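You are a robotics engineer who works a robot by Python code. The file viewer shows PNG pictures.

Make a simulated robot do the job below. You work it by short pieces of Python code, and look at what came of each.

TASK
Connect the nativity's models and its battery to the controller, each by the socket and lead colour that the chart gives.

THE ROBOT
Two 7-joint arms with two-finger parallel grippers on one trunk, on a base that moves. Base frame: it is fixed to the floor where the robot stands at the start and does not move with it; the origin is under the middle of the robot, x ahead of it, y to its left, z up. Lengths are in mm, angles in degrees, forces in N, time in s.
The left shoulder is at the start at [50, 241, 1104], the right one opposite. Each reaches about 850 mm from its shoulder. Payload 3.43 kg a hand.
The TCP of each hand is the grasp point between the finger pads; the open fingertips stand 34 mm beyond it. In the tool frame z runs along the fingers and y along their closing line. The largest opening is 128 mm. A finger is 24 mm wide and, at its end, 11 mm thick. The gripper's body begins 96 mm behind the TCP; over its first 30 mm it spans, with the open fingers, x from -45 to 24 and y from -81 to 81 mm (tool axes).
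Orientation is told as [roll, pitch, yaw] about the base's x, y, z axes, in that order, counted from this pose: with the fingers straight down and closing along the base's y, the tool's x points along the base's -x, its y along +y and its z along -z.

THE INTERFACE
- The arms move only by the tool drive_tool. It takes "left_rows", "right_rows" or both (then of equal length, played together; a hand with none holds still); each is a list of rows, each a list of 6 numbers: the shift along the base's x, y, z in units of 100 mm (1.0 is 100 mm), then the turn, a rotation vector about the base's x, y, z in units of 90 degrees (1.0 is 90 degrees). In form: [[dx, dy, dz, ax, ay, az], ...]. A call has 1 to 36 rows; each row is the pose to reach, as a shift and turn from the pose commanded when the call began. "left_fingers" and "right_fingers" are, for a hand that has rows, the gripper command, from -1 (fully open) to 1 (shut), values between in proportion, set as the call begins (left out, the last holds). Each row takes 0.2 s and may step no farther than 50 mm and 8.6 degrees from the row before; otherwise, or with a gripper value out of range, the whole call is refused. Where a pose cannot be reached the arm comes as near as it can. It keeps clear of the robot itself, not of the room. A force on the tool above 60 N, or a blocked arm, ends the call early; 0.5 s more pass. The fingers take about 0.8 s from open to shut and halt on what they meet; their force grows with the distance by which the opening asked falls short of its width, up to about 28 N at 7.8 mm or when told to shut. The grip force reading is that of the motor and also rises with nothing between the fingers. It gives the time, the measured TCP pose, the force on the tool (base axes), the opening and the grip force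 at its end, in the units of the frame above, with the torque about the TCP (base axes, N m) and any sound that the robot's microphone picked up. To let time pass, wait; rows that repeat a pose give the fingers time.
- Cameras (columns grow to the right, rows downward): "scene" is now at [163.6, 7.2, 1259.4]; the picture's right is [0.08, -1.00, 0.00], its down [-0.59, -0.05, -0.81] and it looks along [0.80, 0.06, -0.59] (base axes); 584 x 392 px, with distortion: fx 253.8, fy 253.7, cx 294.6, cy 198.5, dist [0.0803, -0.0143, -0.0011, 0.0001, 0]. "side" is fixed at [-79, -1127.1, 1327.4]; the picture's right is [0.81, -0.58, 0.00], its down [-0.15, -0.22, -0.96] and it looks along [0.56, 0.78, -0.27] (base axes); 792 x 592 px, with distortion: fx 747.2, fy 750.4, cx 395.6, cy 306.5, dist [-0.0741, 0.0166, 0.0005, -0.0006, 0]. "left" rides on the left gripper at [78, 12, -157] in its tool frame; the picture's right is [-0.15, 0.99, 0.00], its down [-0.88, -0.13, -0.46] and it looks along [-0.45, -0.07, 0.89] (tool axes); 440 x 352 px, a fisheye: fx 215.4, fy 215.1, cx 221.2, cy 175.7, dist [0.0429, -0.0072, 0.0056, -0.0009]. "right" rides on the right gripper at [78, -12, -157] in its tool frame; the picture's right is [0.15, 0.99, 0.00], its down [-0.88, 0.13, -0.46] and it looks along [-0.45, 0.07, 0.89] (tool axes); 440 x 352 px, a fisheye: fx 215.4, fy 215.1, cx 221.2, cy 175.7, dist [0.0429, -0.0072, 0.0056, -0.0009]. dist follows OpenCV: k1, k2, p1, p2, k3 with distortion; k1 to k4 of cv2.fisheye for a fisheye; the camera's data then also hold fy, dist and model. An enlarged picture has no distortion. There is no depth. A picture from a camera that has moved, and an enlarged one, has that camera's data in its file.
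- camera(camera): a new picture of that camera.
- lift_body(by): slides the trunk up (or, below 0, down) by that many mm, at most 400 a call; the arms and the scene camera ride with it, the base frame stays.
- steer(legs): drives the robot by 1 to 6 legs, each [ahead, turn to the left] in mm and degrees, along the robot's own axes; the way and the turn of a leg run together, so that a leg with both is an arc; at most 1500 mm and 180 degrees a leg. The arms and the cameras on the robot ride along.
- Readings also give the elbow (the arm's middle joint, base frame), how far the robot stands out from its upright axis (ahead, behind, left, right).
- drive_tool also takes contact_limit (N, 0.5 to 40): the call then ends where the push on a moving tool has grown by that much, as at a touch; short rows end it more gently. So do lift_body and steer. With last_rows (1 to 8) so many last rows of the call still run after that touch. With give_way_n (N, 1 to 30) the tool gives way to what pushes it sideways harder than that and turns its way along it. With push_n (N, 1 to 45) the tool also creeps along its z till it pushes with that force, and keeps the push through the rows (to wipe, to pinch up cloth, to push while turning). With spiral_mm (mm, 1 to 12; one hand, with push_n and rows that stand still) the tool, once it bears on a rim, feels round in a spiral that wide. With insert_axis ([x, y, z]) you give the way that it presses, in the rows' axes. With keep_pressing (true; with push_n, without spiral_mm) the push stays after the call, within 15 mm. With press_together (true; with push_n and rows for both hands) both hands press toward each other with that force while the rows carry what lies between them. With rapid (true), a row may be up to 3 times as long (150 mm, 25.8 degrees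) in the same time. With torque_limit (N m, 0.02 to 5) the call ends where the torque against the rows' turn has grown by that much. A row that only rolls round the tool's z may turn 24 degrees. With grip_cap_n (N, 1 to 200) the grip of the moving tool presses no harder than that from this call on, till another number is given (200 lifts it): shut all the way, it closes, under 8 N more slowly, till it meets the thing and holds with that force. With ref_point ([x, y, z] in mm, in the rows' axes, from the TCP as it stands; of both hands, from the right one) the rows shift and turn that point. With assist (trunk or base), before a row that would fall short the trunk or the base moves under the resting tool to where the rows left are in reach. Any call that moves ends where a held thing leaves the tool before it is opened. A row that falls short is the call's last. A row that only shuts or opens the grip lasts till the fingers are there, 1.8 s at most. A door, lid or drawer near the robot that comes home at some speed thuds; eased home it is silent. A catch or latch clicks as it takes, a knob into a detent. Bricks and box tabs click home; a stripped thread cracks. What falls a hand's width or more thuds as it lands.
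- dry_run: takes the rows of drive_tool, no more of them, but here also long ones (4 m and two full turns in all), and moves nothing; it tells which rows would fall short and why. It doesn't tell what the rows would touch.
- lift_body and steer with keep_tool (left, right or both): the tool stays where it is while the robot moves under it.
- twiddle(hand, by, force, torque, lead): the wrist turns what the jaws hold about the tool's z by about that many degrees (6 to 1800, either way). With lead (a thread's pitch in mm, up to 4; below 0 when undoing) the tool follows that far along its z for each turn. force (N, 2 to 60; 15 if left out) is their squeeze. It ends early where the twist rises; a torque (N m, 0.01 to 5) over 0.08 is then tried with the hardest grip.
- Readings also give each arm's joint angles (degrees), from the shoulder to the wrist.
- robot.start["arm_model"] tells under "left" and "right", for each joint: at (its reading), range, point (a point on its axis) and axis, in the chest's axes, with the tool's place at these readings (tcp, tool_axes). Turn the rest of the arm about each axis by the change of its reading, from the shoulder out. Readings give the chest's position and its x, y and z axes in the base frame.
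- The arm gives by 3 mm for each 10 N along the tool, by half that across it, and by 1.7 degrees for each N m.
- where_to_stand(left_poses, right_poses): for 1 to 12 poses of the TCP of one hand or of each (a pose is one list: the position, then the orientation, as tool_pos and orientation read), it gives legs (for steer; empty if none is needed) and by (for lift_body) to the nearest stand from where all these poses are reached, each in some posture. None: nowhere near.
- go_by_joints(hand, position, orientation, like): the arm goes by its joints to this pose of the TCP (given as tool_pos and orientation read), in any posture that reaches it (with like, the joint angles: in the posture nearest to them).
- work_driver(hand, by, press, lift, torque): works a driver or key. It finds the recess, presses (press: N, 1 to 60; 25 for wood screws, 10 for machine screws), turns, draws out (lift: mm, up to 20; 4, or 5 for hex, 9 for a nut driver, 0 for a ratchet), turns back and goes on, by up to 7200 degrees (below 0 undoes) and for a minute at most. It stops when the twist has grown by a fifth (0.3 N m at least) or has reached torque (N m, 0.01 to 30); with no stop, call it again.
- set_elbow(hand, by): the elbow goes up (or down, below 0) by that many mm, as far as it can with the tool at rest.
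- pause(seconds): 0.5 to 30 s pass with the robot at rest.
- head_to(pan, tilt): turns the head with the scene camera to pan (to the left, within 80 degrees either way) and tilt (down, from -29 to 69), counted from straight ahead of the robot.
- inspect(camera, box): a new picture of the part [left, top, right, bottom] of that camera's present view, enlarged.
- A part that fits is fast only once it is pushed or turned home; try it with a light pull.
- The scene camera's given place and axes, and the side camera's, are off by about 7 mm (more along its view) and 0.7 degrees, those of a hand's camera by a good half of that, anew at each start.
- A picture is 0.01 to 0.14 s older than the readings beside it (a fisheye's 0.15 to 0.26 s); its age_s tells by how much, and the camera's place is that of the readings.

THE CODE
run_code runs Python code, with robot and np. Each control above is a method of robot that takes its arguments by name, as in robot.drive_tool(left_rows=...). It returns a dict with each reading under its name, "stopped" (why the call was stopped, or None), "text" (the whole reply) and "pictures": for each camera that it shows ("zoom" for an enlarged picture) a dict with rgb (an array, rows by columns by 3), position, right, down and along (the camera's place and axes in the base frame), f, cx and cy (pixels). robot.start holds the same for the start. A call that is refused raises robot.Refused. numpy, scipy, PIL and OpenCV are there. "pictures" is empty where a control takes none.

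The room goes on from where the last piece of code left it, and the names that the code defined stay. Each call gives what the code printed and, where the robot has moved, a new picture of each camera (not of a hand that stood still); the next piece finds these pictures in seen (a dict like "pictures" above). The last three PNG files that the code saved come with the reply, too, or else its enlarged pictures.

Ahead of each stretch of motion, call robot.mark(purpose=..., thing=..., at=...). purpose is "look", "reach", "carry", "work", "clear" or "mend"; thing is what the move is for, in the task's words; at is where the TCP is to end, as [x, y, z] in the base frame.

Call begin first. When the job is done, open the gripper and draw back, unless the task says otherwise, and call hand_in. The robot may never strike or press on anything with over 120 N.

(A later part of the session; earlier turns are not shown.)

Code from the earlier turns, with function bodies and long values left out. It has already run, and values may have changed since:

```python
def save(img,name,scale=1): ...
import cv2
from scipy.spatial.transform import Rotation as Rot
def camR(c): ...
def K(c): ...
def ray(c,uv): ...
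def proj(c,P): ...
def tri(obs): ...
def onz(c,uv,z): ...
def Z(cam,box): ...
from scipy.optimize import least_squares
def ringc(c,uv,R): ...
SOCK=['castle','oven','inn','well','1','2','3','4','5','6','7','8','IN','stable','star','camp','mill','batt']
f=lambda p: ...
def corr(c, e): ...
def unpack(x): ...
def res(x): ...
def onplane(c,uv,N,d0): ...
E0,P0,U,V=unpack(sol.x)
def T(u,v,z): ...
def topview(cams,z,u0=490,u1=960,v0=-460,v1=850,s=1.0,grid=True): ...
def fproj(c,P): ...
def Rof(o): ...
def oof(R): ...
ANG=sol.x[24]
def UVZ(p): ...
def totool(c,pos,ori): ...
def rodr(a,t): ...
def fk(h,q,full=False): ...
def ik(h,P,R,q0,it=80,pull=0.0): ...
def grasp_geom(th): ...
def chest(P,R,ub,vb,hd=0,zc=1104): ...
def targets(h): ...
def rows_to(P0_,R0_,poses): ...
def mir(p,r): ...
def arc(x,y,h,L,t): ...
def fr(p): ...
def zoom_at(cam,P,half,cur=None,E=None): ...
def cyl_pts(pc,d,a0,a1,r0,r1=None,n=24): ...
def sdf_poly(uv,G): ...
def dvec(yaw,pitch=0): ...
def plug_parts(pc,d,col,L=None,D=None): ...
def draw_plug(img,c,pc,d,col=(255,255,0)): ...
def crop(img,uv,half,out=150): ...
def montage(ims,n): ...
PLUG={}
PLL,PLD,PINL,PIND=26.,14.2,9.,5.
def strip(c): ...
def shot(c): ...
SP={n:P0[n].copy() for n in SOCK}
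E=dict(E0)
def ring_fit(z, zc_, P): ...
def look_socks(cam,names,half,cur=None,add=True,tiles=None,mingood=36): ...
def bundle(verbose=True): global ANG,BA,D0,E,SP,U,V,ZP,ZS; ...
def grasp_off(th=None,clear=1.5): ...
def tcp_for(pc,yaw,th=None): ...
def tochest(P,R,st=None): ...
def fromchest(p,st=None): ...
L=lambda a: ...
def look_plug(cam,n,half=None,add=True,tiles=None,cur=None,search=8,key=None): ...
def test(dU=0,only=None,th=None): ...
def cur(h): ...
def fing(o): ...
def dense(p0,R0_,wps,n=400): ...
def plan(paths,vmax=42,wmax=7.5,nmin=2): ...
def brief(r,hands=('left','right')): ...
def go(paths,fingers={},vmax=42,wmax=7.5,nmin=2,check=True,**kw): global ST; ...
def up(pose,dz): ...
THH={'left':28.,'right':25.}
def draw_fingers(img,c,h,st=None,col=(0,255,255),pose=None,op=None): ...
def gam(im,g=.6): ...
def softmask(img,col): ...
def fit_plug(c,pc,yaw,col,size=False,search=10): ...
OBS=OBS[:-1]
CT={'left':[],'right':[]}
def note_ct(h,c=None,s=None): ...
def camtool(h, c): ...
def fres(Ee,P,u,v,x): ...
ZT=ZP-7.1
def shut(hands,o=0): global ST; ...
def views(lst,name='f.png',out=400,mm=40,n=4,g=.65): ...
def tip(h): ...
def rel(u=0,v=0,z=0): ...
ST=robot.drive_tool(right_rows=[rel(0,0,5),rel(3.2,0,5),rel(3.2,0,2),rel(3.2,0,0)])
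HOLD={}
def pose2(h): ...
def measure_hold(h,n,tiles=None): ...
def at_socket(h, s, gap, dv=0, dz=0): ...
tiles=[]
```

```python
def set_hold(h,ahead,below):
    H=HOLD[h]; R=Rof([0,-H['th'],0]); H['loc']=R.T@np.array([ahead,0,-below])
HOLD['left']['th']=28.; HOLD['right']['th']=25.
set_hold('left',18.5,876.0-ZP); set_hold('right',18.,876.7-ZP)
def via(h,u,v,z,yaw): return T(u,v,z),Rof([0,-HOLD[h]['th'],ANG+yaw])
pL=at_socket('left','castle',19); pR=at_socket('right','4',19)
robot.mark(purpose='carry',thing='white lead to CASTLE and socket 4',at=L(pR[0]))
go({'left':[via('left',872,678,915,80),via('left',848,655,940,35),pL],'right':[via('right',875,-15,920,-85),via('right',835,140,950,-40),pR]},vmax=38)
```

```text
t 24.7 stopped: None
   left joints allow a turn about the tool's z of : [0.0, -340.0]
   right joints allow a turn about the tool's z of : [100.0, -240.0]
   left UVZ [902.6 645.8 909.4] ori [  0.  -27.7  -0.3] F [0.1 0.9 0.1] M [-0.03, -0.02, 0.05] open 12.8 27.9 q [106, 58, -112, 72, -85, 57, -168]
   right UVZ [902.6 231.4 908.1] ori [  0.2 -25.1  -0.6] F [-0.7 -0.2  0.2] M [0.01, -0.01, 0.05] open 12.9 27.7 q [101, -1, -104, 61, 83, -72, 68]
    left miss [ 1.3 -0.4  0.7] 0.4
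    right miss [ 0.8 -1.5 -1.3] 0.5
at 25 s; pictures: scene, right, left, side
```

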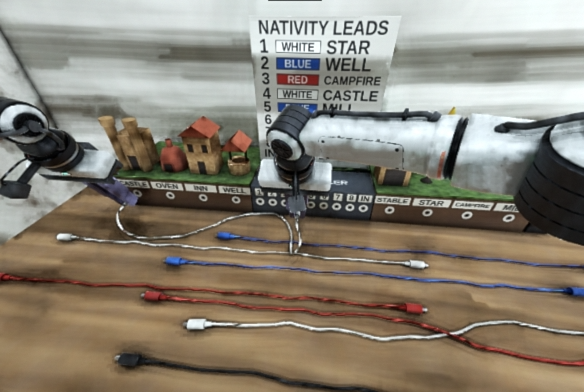

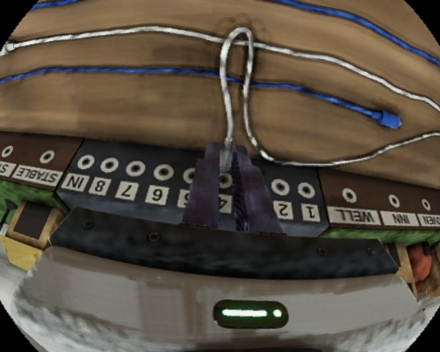

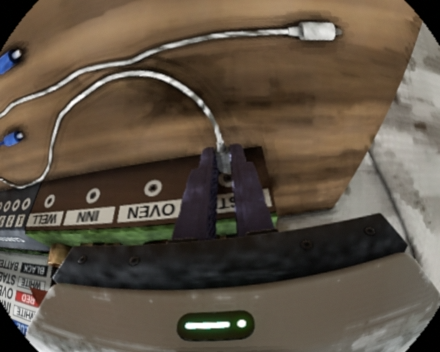

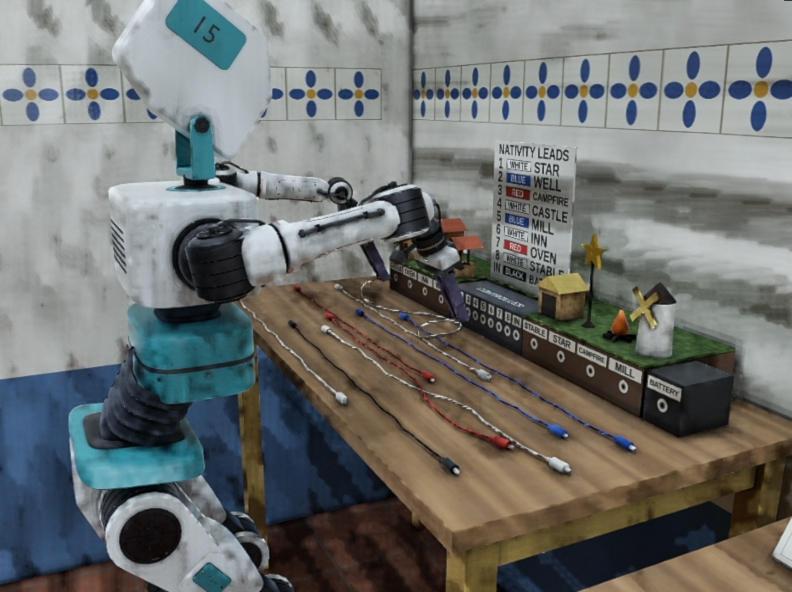

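```python
import io,contextlib
def locate(h,s,names=None,tiles=None,add=True):
    if names is None: names=[n for n in SOCK if 25<abs((SP[n]-SP[s])@V)<200]
    with contextlib.redirect_stdout(io.StringIO()): f_=look_socks(h,names,36,tiles=tiles,add=False,mingood=42)
    c=corr(seen[h],E[h])
    obs=[(n,(v['P']-c['position'])/np.linalg.norm(v['P']-c['position'])) for n,v in f_.items()]
    def rs(x):
        r=[]
        for n,d in obs:
            Pn=SP[s]+T(*x[:3])+Rot.from_rotvec(np.radians(T(x[3],0,x[4]))).apply(SP[n]-SP[s])
            r+=list(np.cross(Pn-c['position'],d)/.15)
        return np.r_[r,x[:3]/2.,x[3:]/.15]
    o=least_squares(rs,np.zeros(5)); sd_=np.sqrt(np.diag(np.linalg.inv(o.jac.T@o.jac)))
    p,R,p2,R2=pose2(h); H=HOLD[h]; d=R2@H['d']; tipp=p2+R2@H['loc']+d*(PLL/2+PINL)
    err=UVZ(SP[s]+T(*o.x[:3])-tipp); 
    print(h,s,'rings',list(f_),'shift',o.x[:3],'sd',sd_[:3].round(1),'rot',np.round(o.x[3:],2).tolist(),'rms',round(np.sqrt(np.mean(o.fun**2)),2))
    print('   socket - pin tip: camera',err,' by reading',UVZ(SP[s]-(p+R@H['loc']+R@H['d']*(PLL/2+PINL))),' plug yaw,pitch',round(np.degrees(np.arctan2(d@V,d@U)),1),round(np.degrees(np.arcsin(d[2])),1))
    if add:
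        for n,v in f_.items(): OBS.append((n,h,strip(seen[h]),proj(c,v['P']),.25))
    note_ct(h); return err,o.x
def overlay_hold(cam,h,s=None,mm=30,out=400):
    p,R,p2,R2=pose2(h); H=HOLD[h]
    if cam==h: p,R=p2,R2
    pc=p+R@H['loc']; c=corr(seen[cam],E[cam]); Pt=pc+U*10; half=max(c['rgb'].shape[1]/12,1.4*mm*c['f']/np.linalg.norm(Pt-c['position']))
    z=zoom_at(cam,Pt,half,seen,E); zc_=corr(z,E[cam]); ppm=zc_['f']/((Pt-zc_['position'])@zc_['along']); uv=proj(zc_,Pt); k=out/(2*mm*ppm)
    im=crop(gam(z['rgb'],.7),uv,mm*ppm,out); c2=dict(zc_); c2['f']=zc_['f']*k; c2['cx']=(zc_['cx']-uv[0])*k+out/2; c2['cy']=(zc_['cy']-uv[1])*k+out/2
    draw_plug(im,c2,pc,R@H['d'])
    if s:
        t=np.linspace(0,2*np.pi,32); cv2.polylines(im,[np.round(proj(c2,SP[s]+10.45*(np.outer(np.cos(t),V)+np.outer(np.sin(t),[0,0,1])))*16).astype(np.int32)],True,(255,0,0),1,cv2.LINE_AA,4)
    return im
eL=locate('left','castle'); eR=locate('right','4')
save(montage([overlay_hold(c,h,s) for h,s in (('left','castle'),('right','4')) for c in (h,'side','scene')],3),'m.png')
```

```text
left castle rings ['oven', 'inn'] shift [1.  0.9 0.8] sd [0.7 0.4 0.5] rot [-0.03, 0.03] rms 0.25
   socket - pin tip: camera [10.   0.9  0.7]  by reading [ 8.9  0.6 -0.5]  plug yaw,pitch -0.3 -0.6
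right 4 rings ['well', '1', '2', '6', '7', '8', 'IN'] shift [ 1.1 -0.7  1.1] sd [0.1 0.1 0.1] rot [0.16, -0.04] rms 0.38
   socket - pin tip: camera [10.5  2.9  1.5]  by reading [9.2 1.7 1. ]  plug yaw,pitch -0.4 0.5
at 25 s; pictures: m.png
```

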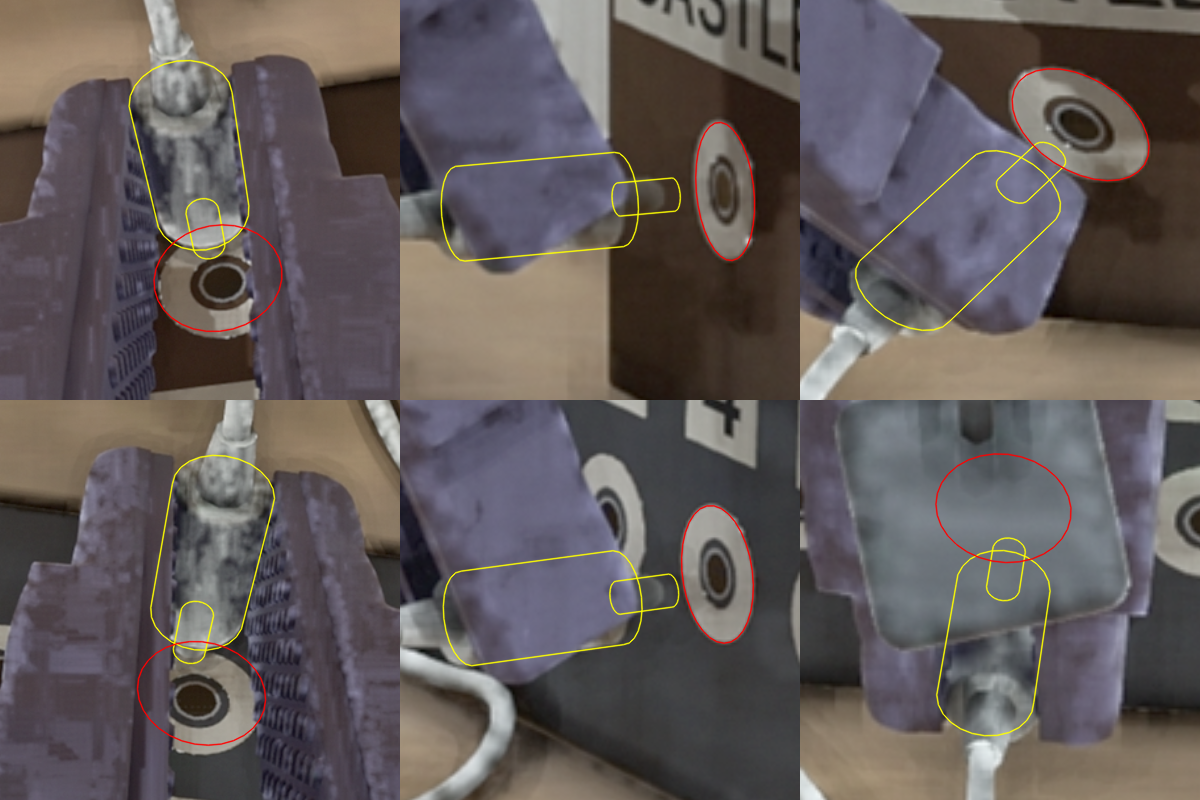

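```python
def push_in(h,err,extra=2.5,limit=12,step=3.):
    global ST
    du=err[0]+PINL+extra; n=int(np.ceil(du/step))
    rows=[rel(du*(i+1)/n,err[1]*min(1,(i+1)/2),err[2]*min(1,(i+1)/2)) for i in range(n)]
    p0=cur(h)[0]; ST=robot.drive_tool(**{h+'_rows':rows},contact_limit=limit); brief(ST,[h]); print('   moved',UVZ(cur(h)[0]-p0),'of',round(du,1))
    return ST
robot.mark(purpose='work',thing='white plug into CASTLE',at=L(at_socket('left','castle',0)[0]))
push_in('left',[9.7,.8,.3])
save(montage([overlay_hold(c,'left','castle') for c in ('left','side','scene')],3),'m.png') if False else None
```

```text
t 26.6 stopped: None
   left joints allow a turn about the tool's z of : [0.0, -350.0]
   left UVZ [919.3 647.5 909. ] ori [ -0.2 -27.   -0.2] F [-9.  -2.1  1.2] M [-0.03, 0.26, -0.05] open 12.8 27.6 q [104, 54, -111, 65, -82, 58, -172]
   moved [16.7  1.7 -0.4] of 21.2
at 27 s; pictures: scene, left, side
```

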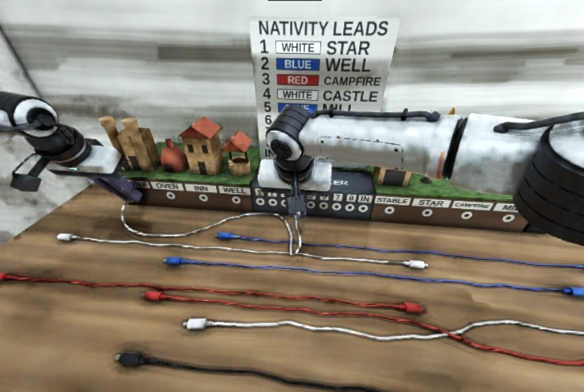

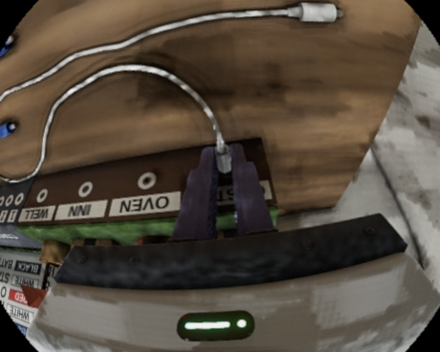

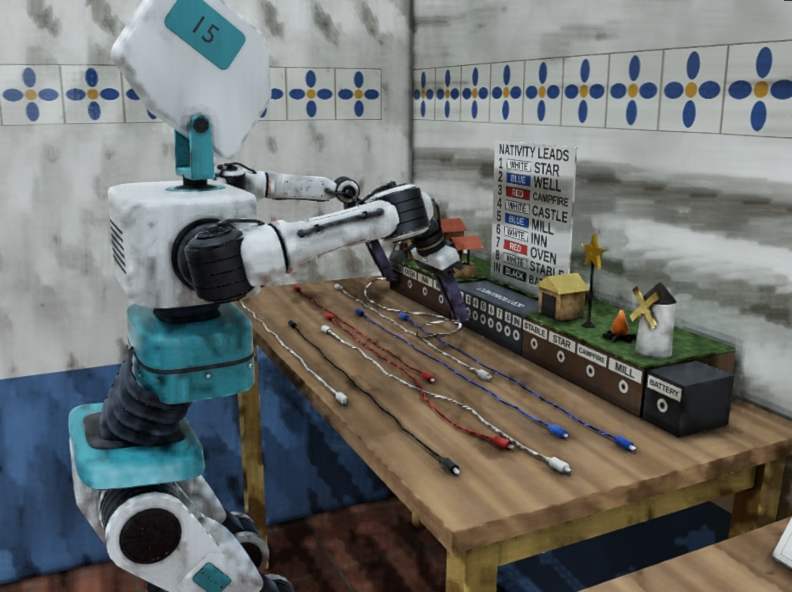

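```python
locate('left','castle',add=False)
save(montage([overlay_hold(c,'left','castle',mm=24,out=500) for c in ('left','side','scene')],3),'m.png')
```

```text
left castle rings ['oven', 'inn'] shift [ 0.6  1.5 -0.6] sd [0.7 0.4 0.6] rot [0.03, -0.01] rms 0.27
   socket - pin tip: camera [-5.7  0.7  1. ]  by reading [-7.4 -1.   0.4]  plug yaw,pitch -0.4 -1.2
at 27 s; pictures: m.png
```

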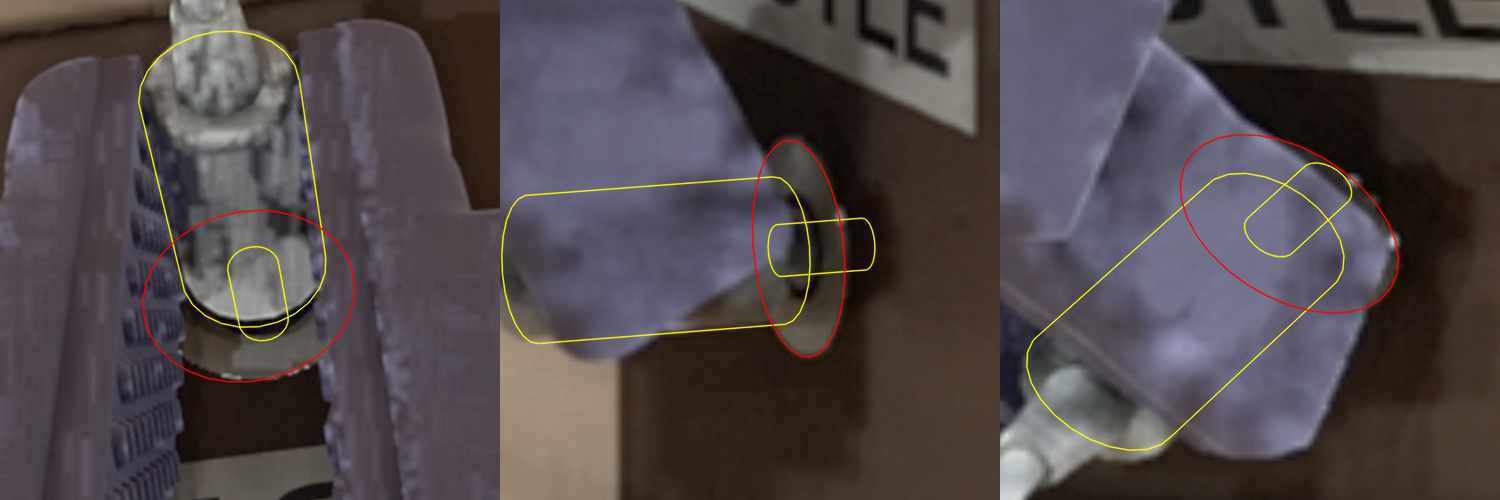

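```python
p0=cur('left')[0]
ST=robot.drive_tool(left_rows=[rel(1.5,-.2),rel(3,-.4),rel(4.5,-.5)],contact_limit=14); brief(ST,['left']); print(UVZ(cur('left')[0]-p0))
```

```text
t 27.5 stopped: None
   left joints allow a turn about the tool's z of : [0.0, -350.0]
   heard : snap
   left UVZ [923.  646.6 910. ] ori [ -0.3 -26.8  -0.2] F [-8.7 -1.  -1.3] M [-0.06, 0.25, -0.06] open 12.8 28.0 q [103, 52, -110, 63, -82, 58, -172]
[ 3.7 -0.9  1. ]
at 28 s; pictures: scene, left, side
```

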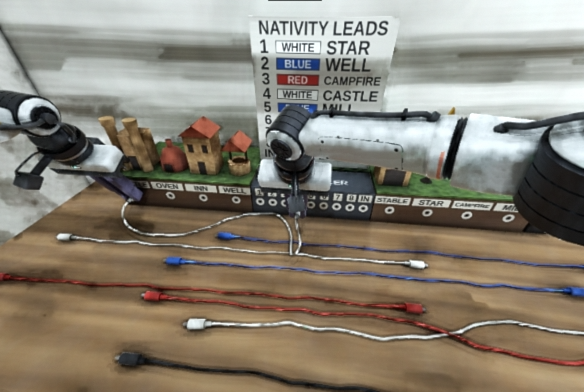

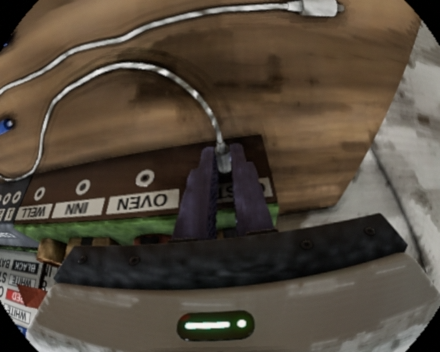

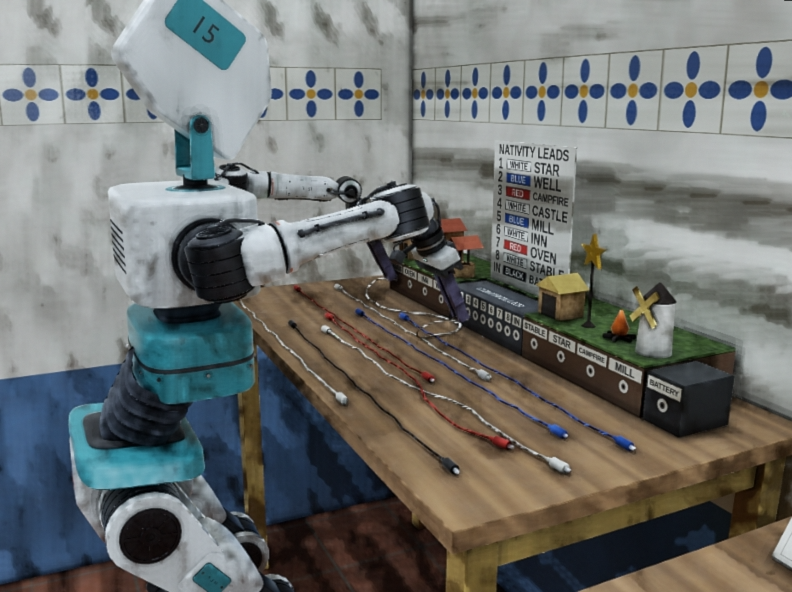

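```python
locate('left','castle',add=False)
save(montage([overlay_hold(c,'left','castle',mm=24,out=500) for c in ('left','side','scene')],3),'m.png')
```

```text
left castle rings ['oven', 'inn'] shift [ 0.5  0.7 -0.3] sd [0.7 0.4 0.6] rot [-0.01, 0.02] rms 0.16
   socket - pin tip: camera [-10.1   0.4   0.7]  by reading [-11.   -0.1  -0.4]  plug yaw,pitch -0.1 -1.4
at 28 s; pictures: m.png
```

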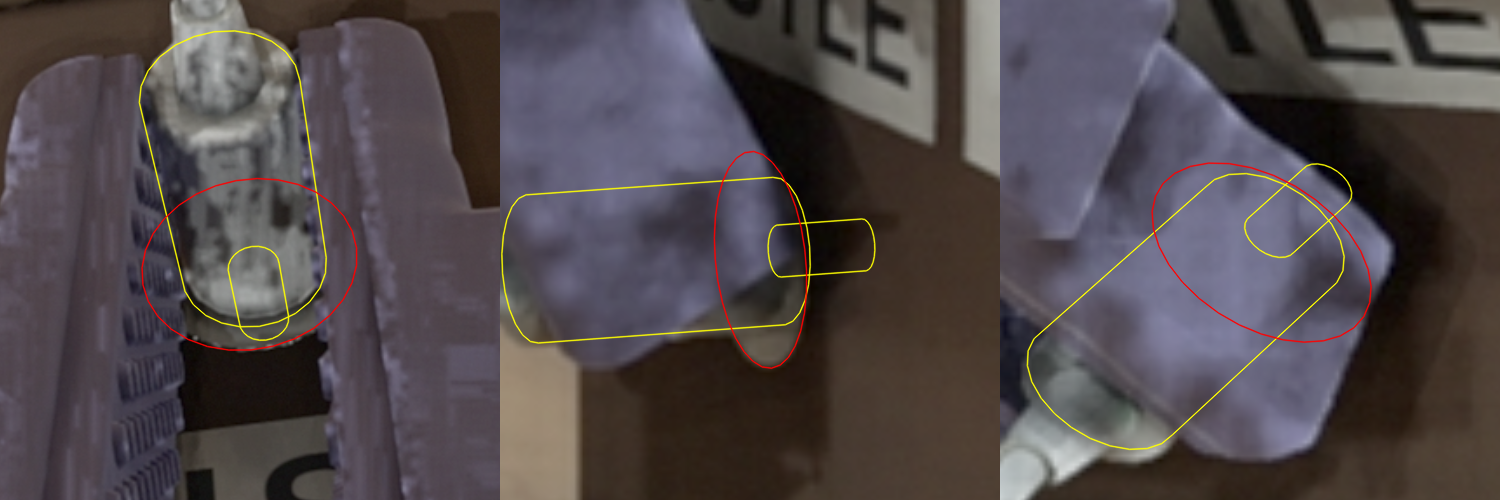

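```python
p0=cur('left')[0]
ST=robot.drive_tool(left_rows=[rel(-3),rel(-5),rel(-5),rel(-5)]); brief(ST,['left']); print(UVZ(cur('left')[0]-p0))
robot.mark(purpose='work',thing='white plug into socket 4',at=L(at_socket('right','4',0)[0]))
push_in('right',[10.3,2.6,1.0],extra=4.5,limit=17)
```

```text
t 28.4 stopped: None
   left_mean force : [-0.8, 0.45, -0.88]
   right_mean force : [-0.33, -0.06, -0.03]
   left joints allow a turn about the tool's z of : [0.0, -350.0]
   left UVZ [922.5 646.4 909.5] ori [  0.2 -27.8  -0.2] F [-0.6  0.2 -0.9] M [0.01, 0.02, -0.01] open 12.8 27.7 q [103, 54, -111, 65, -83, 57, -171]
[-0.5 -0.2 -0.5]
t 30.3 stopped: None
   right joints allow a turn about the tool's z of : [110.0, -230.0]
   right UVZ [920.  233.4 910.3] ori [ -0.2 -24.5  -0.3] F [-10.8  -1.3   1.1] M [-0.04, 0.3, -0.01] open 12.9 28.1 q [99, -5, -103, 52, 84, -72, 62]
   moved [17.6  3.1  2.1] of 23.8
at 30 s; pictures: scene, right, side
```

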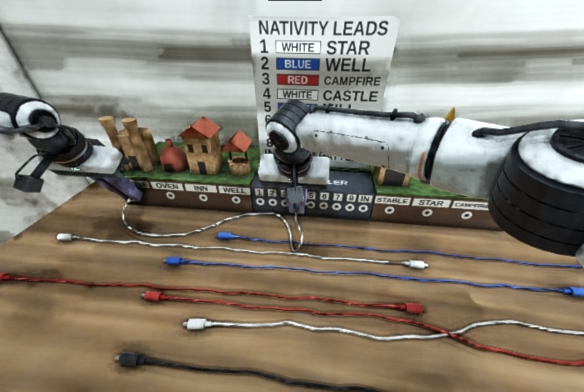

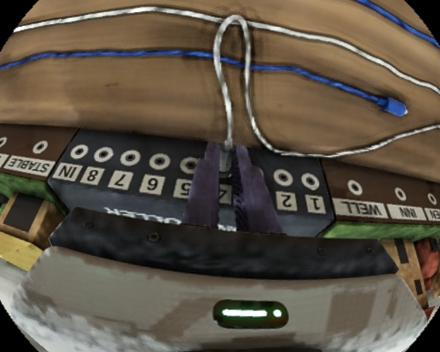

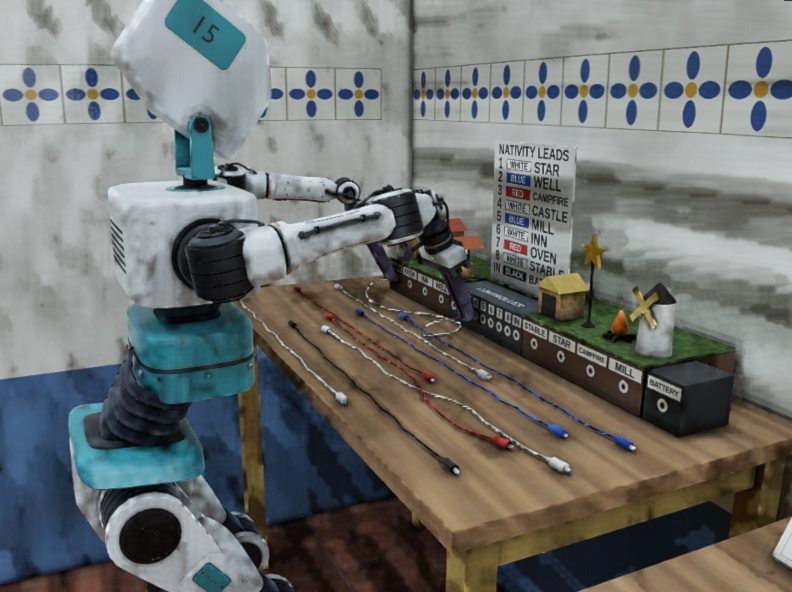

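```python
p0={h:cur(h)[0] for h in('left','right')}
ST=robot.drive_tool(left_rows=[rel(-1.2),rel(-2.2),rel(-2.2),rel(-2.2)],right_rows=[rel(1.8,-.3),rel(3.5,-.5),rel(3.5,-.5),rel(3.5,-.5)]); brief(ST)
for h in p0: print(h,UVZ(cur(h)[0]-p0[h]))
```

```text
t 31.2 stopped: None
   left_mean force : [6.91, -0.46, -3.6]
   right_mean force : [-10.63, 0.22, 1.72]
   left joints allow a turn about the tool's z of : [0.0, -350.0]
   right joints allow a turn about the tool's z of : [110.0, -230.0]
   heard : snap
   left UVZ [922.3 646.2 908.4] ori [  0.1 -28.1  -0.2] F [ 7.   0.6 -3.4] M [0.02, -0.09, 0.06] open 12.8 27.8 q [103, 54, -111, 66, -83, 57, -171]
   right UVZ [924.3 233.5 909.3] ori [ -0.2 -24.5  -0.2] F [-10.4  -2.2   1.2] M [-0.01, 0.25, 0.0] open 12.9 28.3 q [99, -5, -103, 51, 84, -72, 61]
left [-0.2 -0.1 -0.1]
right [ 4.4  0.1 -1. ]
at 31 s; pictures: scene, right, side
```

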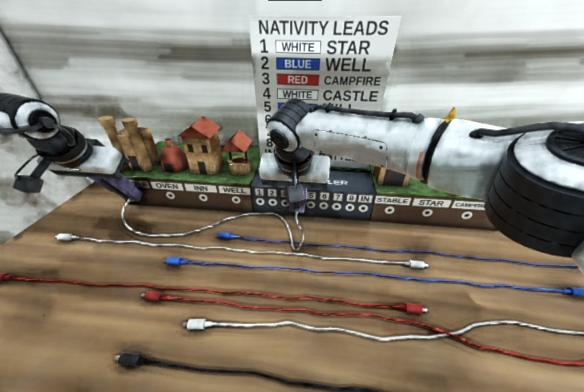

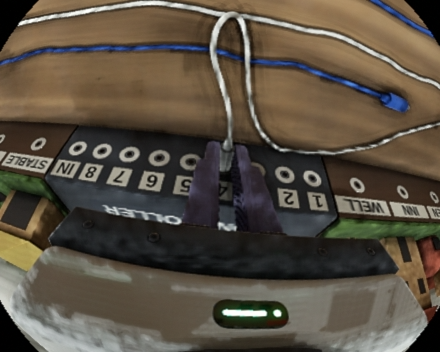

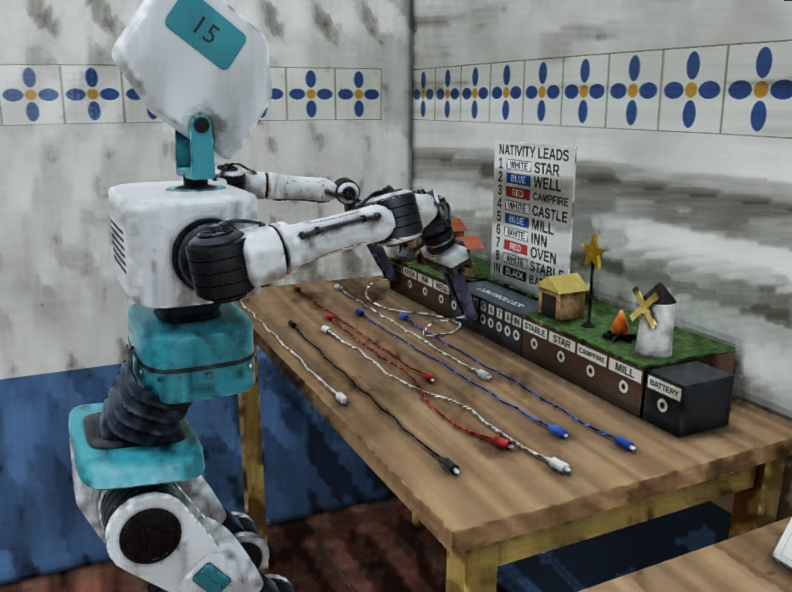

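```python
eRs=locate('right','4',add=False)
p0={h:cur(h)[0] for h in('left','right')}
ST=robot.drive_tool(left_rows=[rel(.5)]*4,left_fingers=fing(24),right_rows=[rel(-3.5),rel(-6.5),rel(-6.5),rel(-6.5)]); brief(ST)
for h in p0: print(h,UVZ(cur(h)[0]-p0[h]))
```

```text
right 4 rings ['well', '1', '2', '6', '7', '8', 'IN'] shift [ 1.6 -0.1  0.1] sd [0.1 0.1 0.1] rot [0.03, -0.02] rms 0.22
   socket - pin tip: camera [-11.1  -0.2   0.9]  by reading [-12.3  -0.4   0.2]  plug yaw,pitch -0.3 -0.2
t 32.9 stopped: None
   left_mean force : [-0.1, -0.27, -0.01]
   right_mean force : [3.96, 2.17, -1.2]
   left joints allow a turn about the tool's z of : [0.0, -350.0]
   right joints allow a turn about the tool's z of : [110.0, -230.0]
   left UVZ [920.9 648.3 908.8] ori [  0.  -27.7   0. ] F [ 0.  -0.1 -0.3] M [0.04, 0.01, 0.0] open 23.8 0.0 q [104, 54, -111, 65, -83, 57, -171]
   right UVZ [924.  233.9 908.3] ori [  0.1 -25.4  -0.2] F [ 3.5  3.2 -0.9] M [0.04, -0.03, 0.09] open 12.9 28.3 q [99, -4, -103, 53, 83, -71, 62]
left [-1.4  2.1  0.4]
right [-0.4  0.3 -1. ]
at 33 s; pictures: scene, left, side, 374_zoom.png, 375_zoom.png, 376_zoom.png
```

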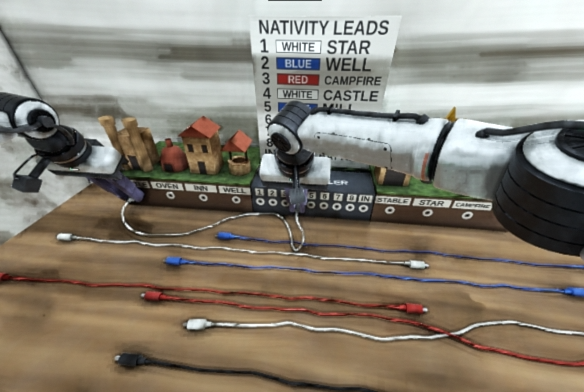

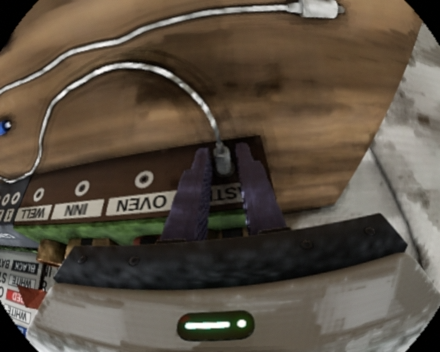

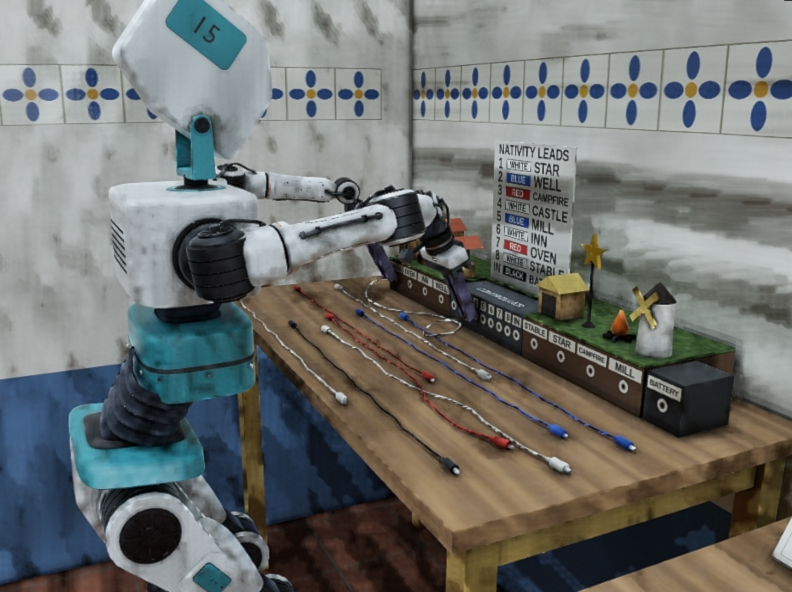

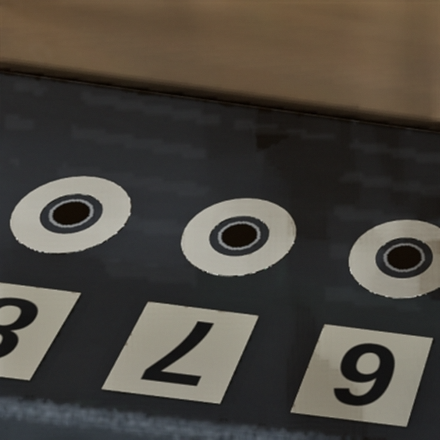

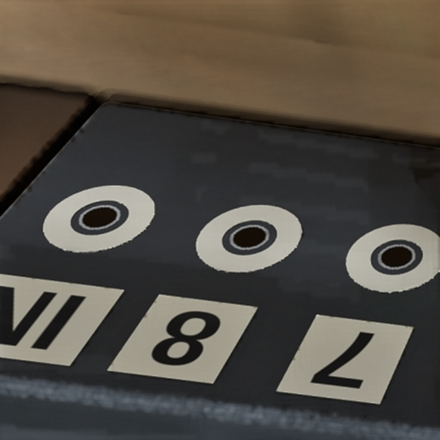

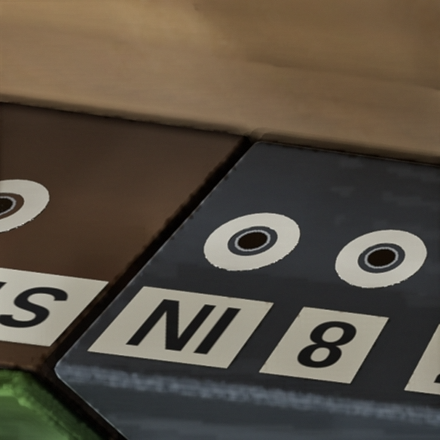

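```python
def top_now(cams=('scene',),name='top.png',s=1.2,extra=[]):
    ims=[]
    for cam in cams:
        c=[corr(seen[cam],E[cam])]
        if cam=='scene': c+=[corr(Z('scene',b),E['scene']) for b in ([0,180,200,392],[190,180,400,392],[390,180,584,392],[60,180,220,290],[210,180,370,290],[360,190,520,300])]
        if cam=='side': c+=[corr(Z('side',b),E['side']) for b in ([220,270,460,450],[380,300,660,510])]
        im=topview(c,ZT+4,s=s); ims.append(im)
    save(np.vstack(ims),name)
top_now(('scene','side'))
```

```text
at 33 s; pictures: top.png
```

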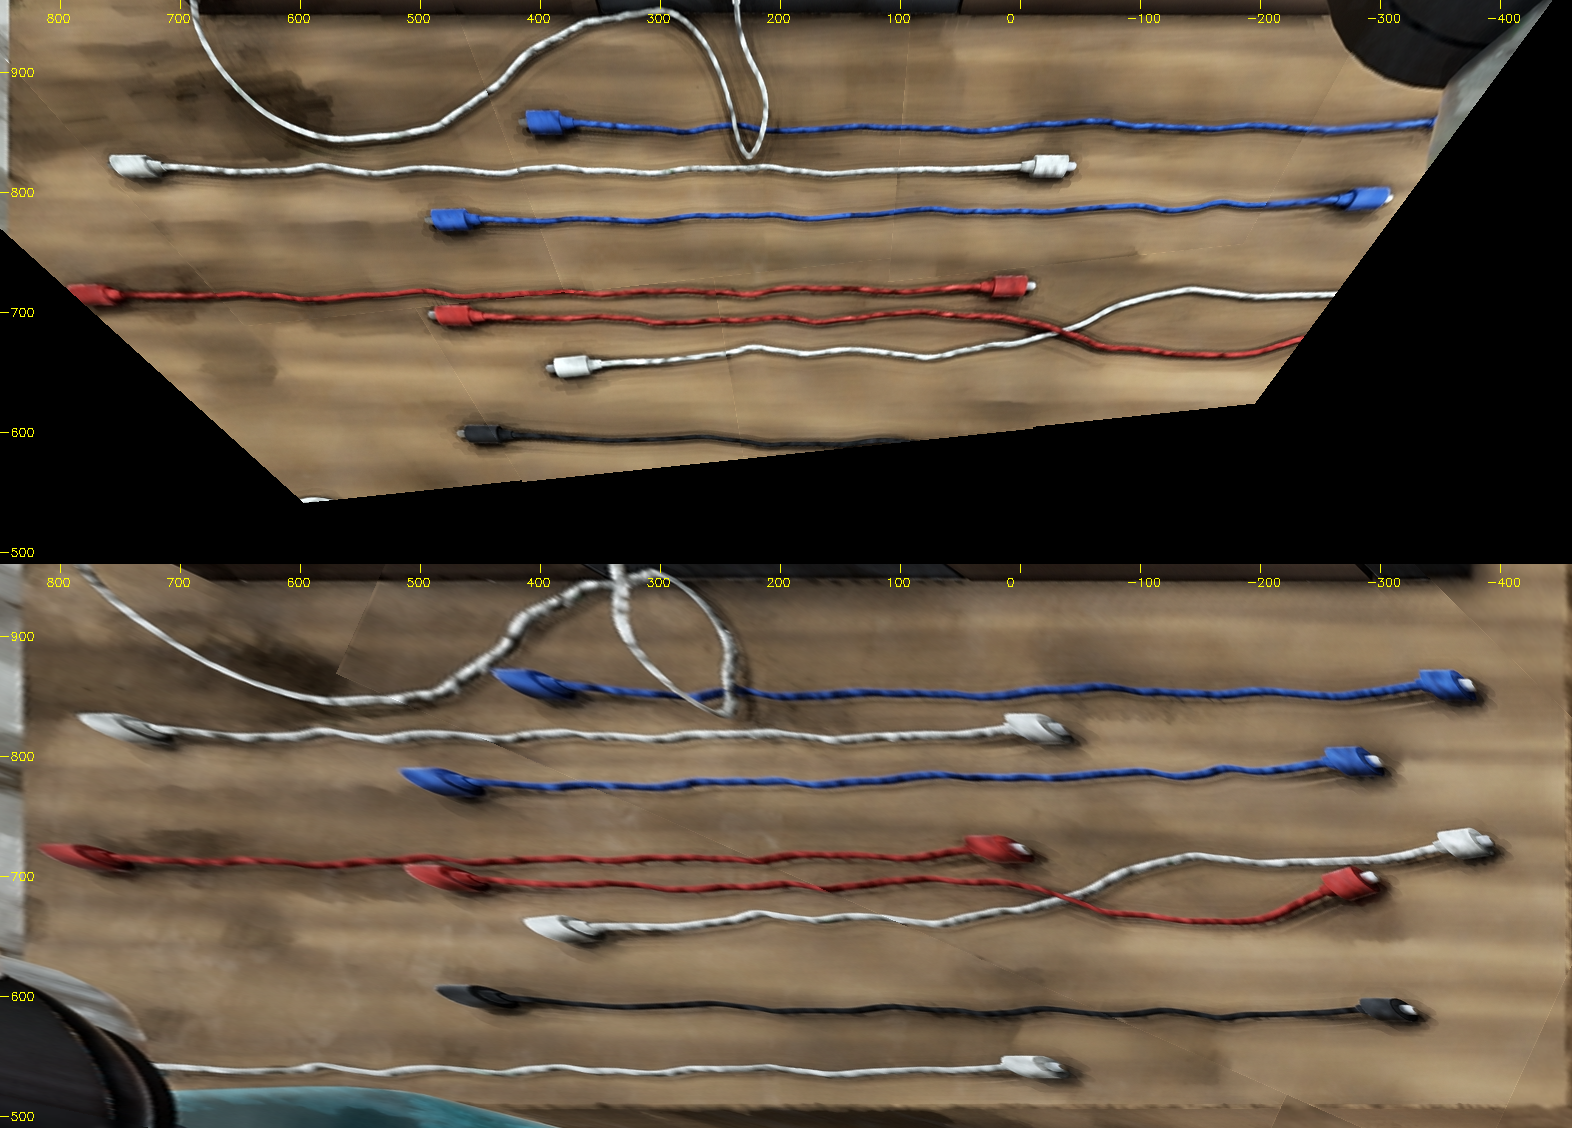

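```python
SEAT={'left':np.array([0,.3,.7]),'right':np.array([0,-.1,.8])}
def openf(hands,o=22):
    global ST
    ST=robot.drive_tool(**{h+'_rows':[[0,0,0,0,0,0]] for h in hands},**{h+'_fingers':fing(o) for h in hands}); brief(ST,hands)
def leave(h,dz=32):
    p,R=cur(h); return p+T(-12,0,dz),R
def hover(h,n,th=25.,dz=24):
    THH[h]=th; return up(tcp_for(PLUG[n]['P'],PLUG[n]['yaw'],th),dz)
def wp(h,u,v,z,yaw,th=None): return T(u,v,z),Rof([0,-(th or THH[h]),ANG+yaw])
def look_hover(nl,nr):
    tiles=[]; out={}
    for h,n in (('left',nl),('right',nr)):
        if n is None: continue
        ft=look_plug(h,n,add=False,tiles=tiles,search=10); out[h]=ft; note_ct(h)
        c=corr(ft['z'],E[h]); k=3.2; ims=topview([corr(seen[h],E[h]),c],ZT+5,ft['P']@U-47,ft['P']@U+47,ft['P']@V-60,ft['P']@V+60,s=k,grid=20)
        tiles.append(cv2.resize(gam(ims,.8),(384,300)))
    save(np.hstack(tiles),'m.png'); return out
robot.mark(purpose='clear',thing='white lead in CASTLE and socket 4',at=L(leave('right')[0]))
openf(['right'],23)
hL=hover('left','BAL'); hR=hover('right','BAR')
robot.mark(purpose='reach',thing='both plugs of the blue lead for socket 5 and MILL',at=L(hL[0]))
go({'left':[leave('left'),wp('left',860,500,955,50),hL],'right':[leave('right'),wp('right',850,-80,965,-45),up(hR,28),hR]},{'left':25,'right':26})
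FT=look_hover('BAL','BAR')
```

```text
t 34.1 stopped: None
   left_mean force : [0.06, 0.07, -0.16]
   right_mean force : [0.04, 0.08, 0.26]
   right joints allow a turn about the tool's z of : [110.0, -230.0]
   right UVZ [924.2 233.7 908.4] ori [  0.2 -25.4  -0.2] F [-0.7 -0.  -0.6] M [-0.0, -0.03, -0.02] open 22.6 0.0 q [99, -4, -103, 53, 83, -71, 62]
t 38.2 stopped: None
   left joints allow a turn about the tool's z of : [120.0, -220.0]
   right joints allow a turn about the tool's z of : [70.0, -270.0]
   left UVZ [854.4 375.7 900.1] ori [ -0.3 -25.3  89.2] F [-0.3  1.1  0.4] M [-0.0, -0.04, -0.07] open 24.8 0.0 q [104, 10, -115, 61, -85, 96, -46]
   right UVZ [ 854.6 -346.7  899.3] ori [ -0.2 -24.5 -90.3] F [ 0.7  0.2 -0.1] M [0.02, 0.01, 0.01] open 25.7 0.1 q [105, 50, -116, 60, 81, -87, 102]
    left miss [-1.4 -1.5 -0.5] 0.7
    right miss [-1.4 -0.9 -1.3] 0.6
no fit BAL
Traceback (most recent call last):
  File "code44", line 23, in <module>
    FT=look_hover('BAL','BAR')
  File "code44", line 15, in look_hover
    c=corr(ft['z'],E[h]); k=3.2; ims=topview([corr(seen[h],E[h]),c],ZT+5,ft['P']@U-47,ft['P']@U+47,ft['P']@V-60,ft['P']@V+60,s=k,grid=20)
           ~~^^^^^
TypeError: 'NoneType' object is not subscriptable
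at 38 s; pictures: scene, right, left, side, 390_zoom.png
```

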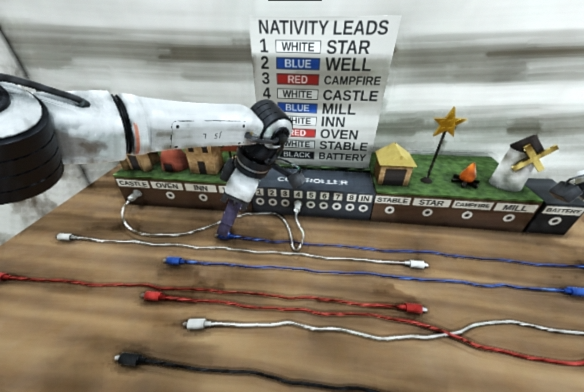

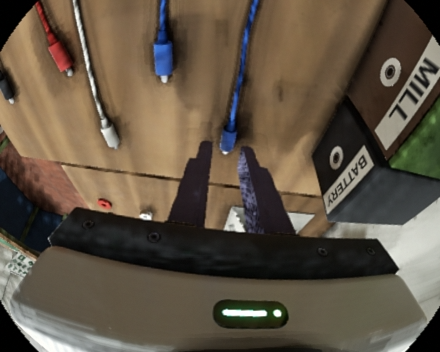

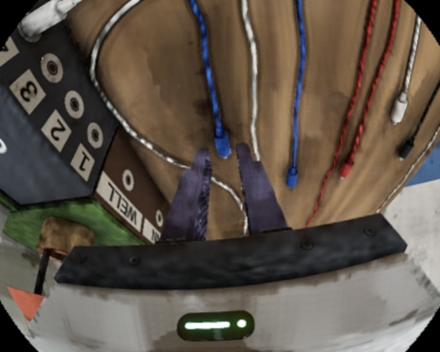

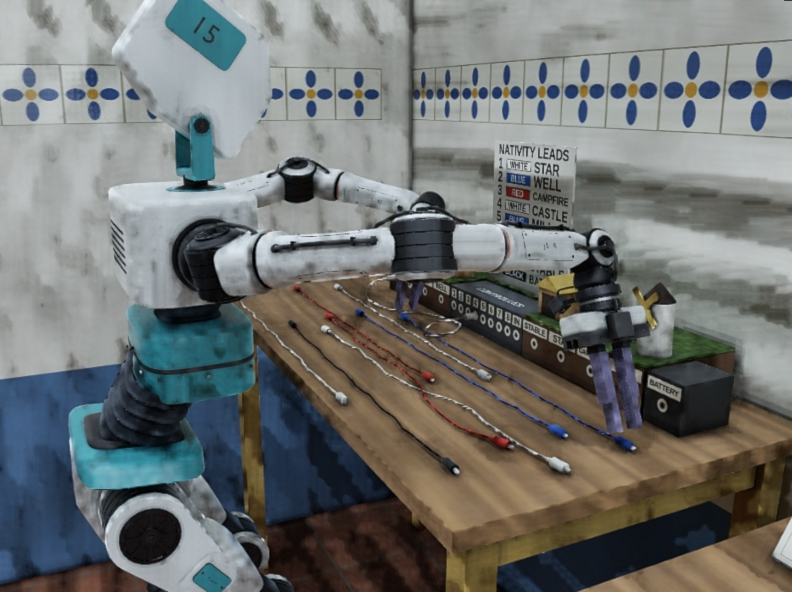

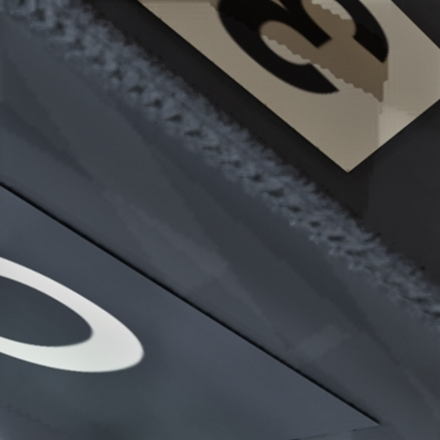

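```python
CT['left'].pop() if np.linalg.norm(CT['left'][-1][0]-CT['left'][0][0])>5 else None
for h in CT: print(h,np.round([c[0] for c in CT[h]],1).tolist())
def fresh(cams=('left','right','scene','side')):
    for c in cams: seen[c]=robot.camera(camera=c)['pictures'][c]
FT=look_hover('BAL','BAR')
```

```text
left [[76.7, 9.9, -156.4], [77.9, 10.5, -156.1], [77.3, 11.4, -157.1], [76.9, 11.8, -156.2], [78.3, 11.3, -155.9], [78.1, 10.3, -155.3]]
right [[77.3, -9.9, -156.2], [76.3, -11.7, -155.4], [75.8, -10.6, -156.9], [76.9, -12.5, -157.0], [76.6, -11.2, -155.7]]
left BAL [854.9 394.2 846.3] d [-1.   1.3  0. ] yaw 90.2 err 0.14
right BAR [ 855.2 -360.4  846.3] d [-0.7  1.2  0. ] yaw -89.8 err 0.16
at 38 s; pictures: m.png
```

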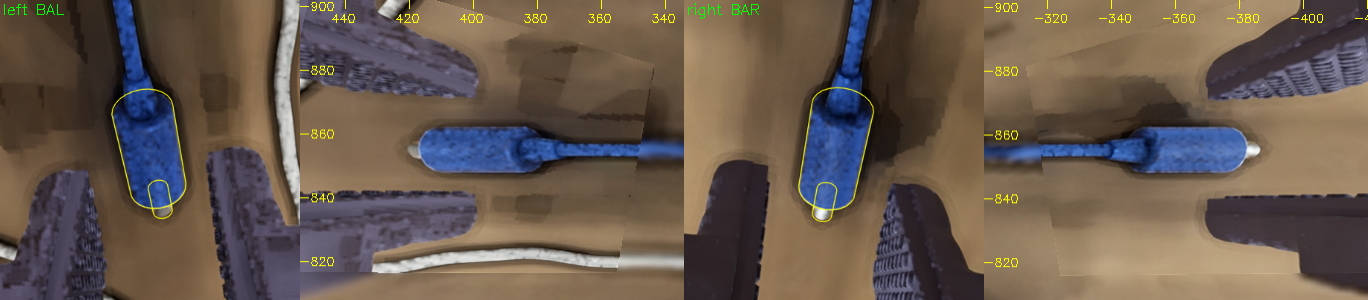

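```python
def grasp(FT,names,du={},yaw_={}):
    paths={}; info={}
    for h,ft in FT.items():
        p,R,p2,R2=pose2(h); g=tcp_for(ft['P']+U*du.get(h,0),yaw_.get(h,ft['yaw']),THH[h]); off=p-p2; off[2]*=.5
        paths[h]=[(g[0]+off,g[1])]; info[h]=g
    r=go(paths,vmax=14,contact_limit=5)
    if r['stopped'] or any(abs(r[h+'_ft_force'][2])>2.8 for h in FT): print('TOUCH before closing'); fresh(); return False
    close_on(names,info); return all(11<ST[h+'_opening']<14.2 for h in FT)
def close_on(names,info):
    hands=list(info); z1={h:cur(h)[0][2] for h in hands}; shut(hands); fresh(hands)
    for h in hands:
        p,R,p2,R2=pose2(h); zt=np.mean([z1[h],p[2],p2[2],info[h][0][2]]); fc,ha=grasp_off(THH[h]); Rn=Rof([0,-THH[h],0])
        HOLD[h]=dict(n=names[h],th=THH[h],d=Rn.T@np.array([1.,0,0])); set_hold(h,fc,zt-ZP); print(h,'below',round(zt-ZP,1),'plan',round(-ha,1)); note_ct(h)
def check_socket(pairs_):
    fresh(); out={}
    for h,s in pairs_: out[h]=locate(h,s,add=False)[0]-SEAT[h]
    save(montage([overlay_hold(c,h,s,mm=26,out=360) for h,s in pairs_ for c in (h,'side','scene')],3),'m.png'); return out
if grasp(FT,{'left':'BAL','right':'BAR'}):
    pL=at_socket('left','5',19); pR=at_socket('right','mill',19)
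    robot.mark(purpose='carry',thing='blue lead to socket 5 and MILL',at=L(pL[0]))
    go({'left':[via('left',835,355,905,82),via('left',790,280,935,55),via('left',825,212,945,15),pL],'right':[via('right',858,-325,912,-78),via('right',868,-270,930,-35),pR]},vmax=38)
    ERR=check_socket([('left','5'),('right','mill')])
```

```text
t 39.7 stopped: None
   left joints allow a turn about the tool's z of : [120.0, -220.0]
   right joints allow a turn about the tool's z of : [70.0, -270.0]
   left UVZ [856.  380.4 876.8] ori [  0.3 -24.8  90.4] F [-0.3  0.6  0.5] M [-0.01, -0.02, -0.02] open 24.8 0.1 q [101, 10, -115, 59, -86, 94, -45]
   right UVZ [ 856.4 -344.4  875.9] ori [ -0.2 -25.1 -89.8] F [-0.9  0.   0.9] M [-0.01, -0.01, -0.02] open 25.7 0.1 q [102, 49, -115, 60, 80, -85, 103]
    left miss [1.4 0.9 0.7] 0.5
    right miss [0.7 0.4 0.2] 0.2
t 40.4 stopped: None
   left_mean force : [0.38, -0.28, -0.08]
   right_mean force : [0.11, -0.15, 0.15]
   left joints allow a turn about the tool's z of : [120.0, -220.0]
   right joints allow a turn about the tool's z of : [70.0, -270.0]
   left UVZ [856.  380.4 876.7] ori [  0.3 -24.8  90.4] F [ 0.8  0.3 -0.3] M [-0.03, -0.01, -0.01] open 12.0 28.1 q [101, 10, -115, 59, -86, 94, -45]
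   right UVZ [ 856.4 -344.4  875.9] ori [ -0.2 -25.1 -89.8] F [0.2 0.  0.5] M [-0.02, -0.03, 0.02] open 12.3 27.7 q [102, 49, -115, 60, 80, -85, 103]
left below 30.3 plan 30.3
right below 29.9 plan 30.3
t 43.9 stopped: None
   left joints allow a turn about the tool's z of : [50.0, -290.0]
   right joints allow a turn about the tool's z of : [150.0, -190.0]
   left UVZ [905.5 200.3 910.1] ori [ -0.4 -25.2   0.2] F [-0.3  0.  -0.6] M [0.06, 0.0, 0.03] open 12.0 28.1 q [101, 6, -105, 68, -97, 69, -116]
   right UVZ [ 903.3 -245.   909.8] ori [  0.2 -25.2   0.1] F [-0.2 -0.   0. ] M [0.03, 0.03, -0.05] open 12.3 28.6 q [106, 61, -110, 79, 90, -62, 20]
    left miss [ 1.5 -0.5  0.9] 0.4
    right miss [-0.8 -0.6  0.9] 0.3
left 5 rings ['well', '1', '2', '3', '7', '8', 'IN', 'stable'] shift [ 0.9  1.9 -0.7] sd [0.1 0.1 0.1] rot [0.04, -0.05] rms 0.26
   socket - pin tip: camera [9.8 1.7 0.2]  by reading [ 8.4  0.7 -1. ]  plug yaw,pitch -0.0 0.2
right mill rings ['star', 'camp', 'batt'] shift [-0.3  0.7 -0.3] sd [0.2 0.1 0.2] rot [0.01, 0.0] rms 0.18
   socket - pin tip: camera [12.5  1.2 -1.7]  by reading [10.7  0.4 -1.1]  plug yaw,pitch 0.0 0.3
at 44 s; pictures: scene, right, left, side, m.png
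```

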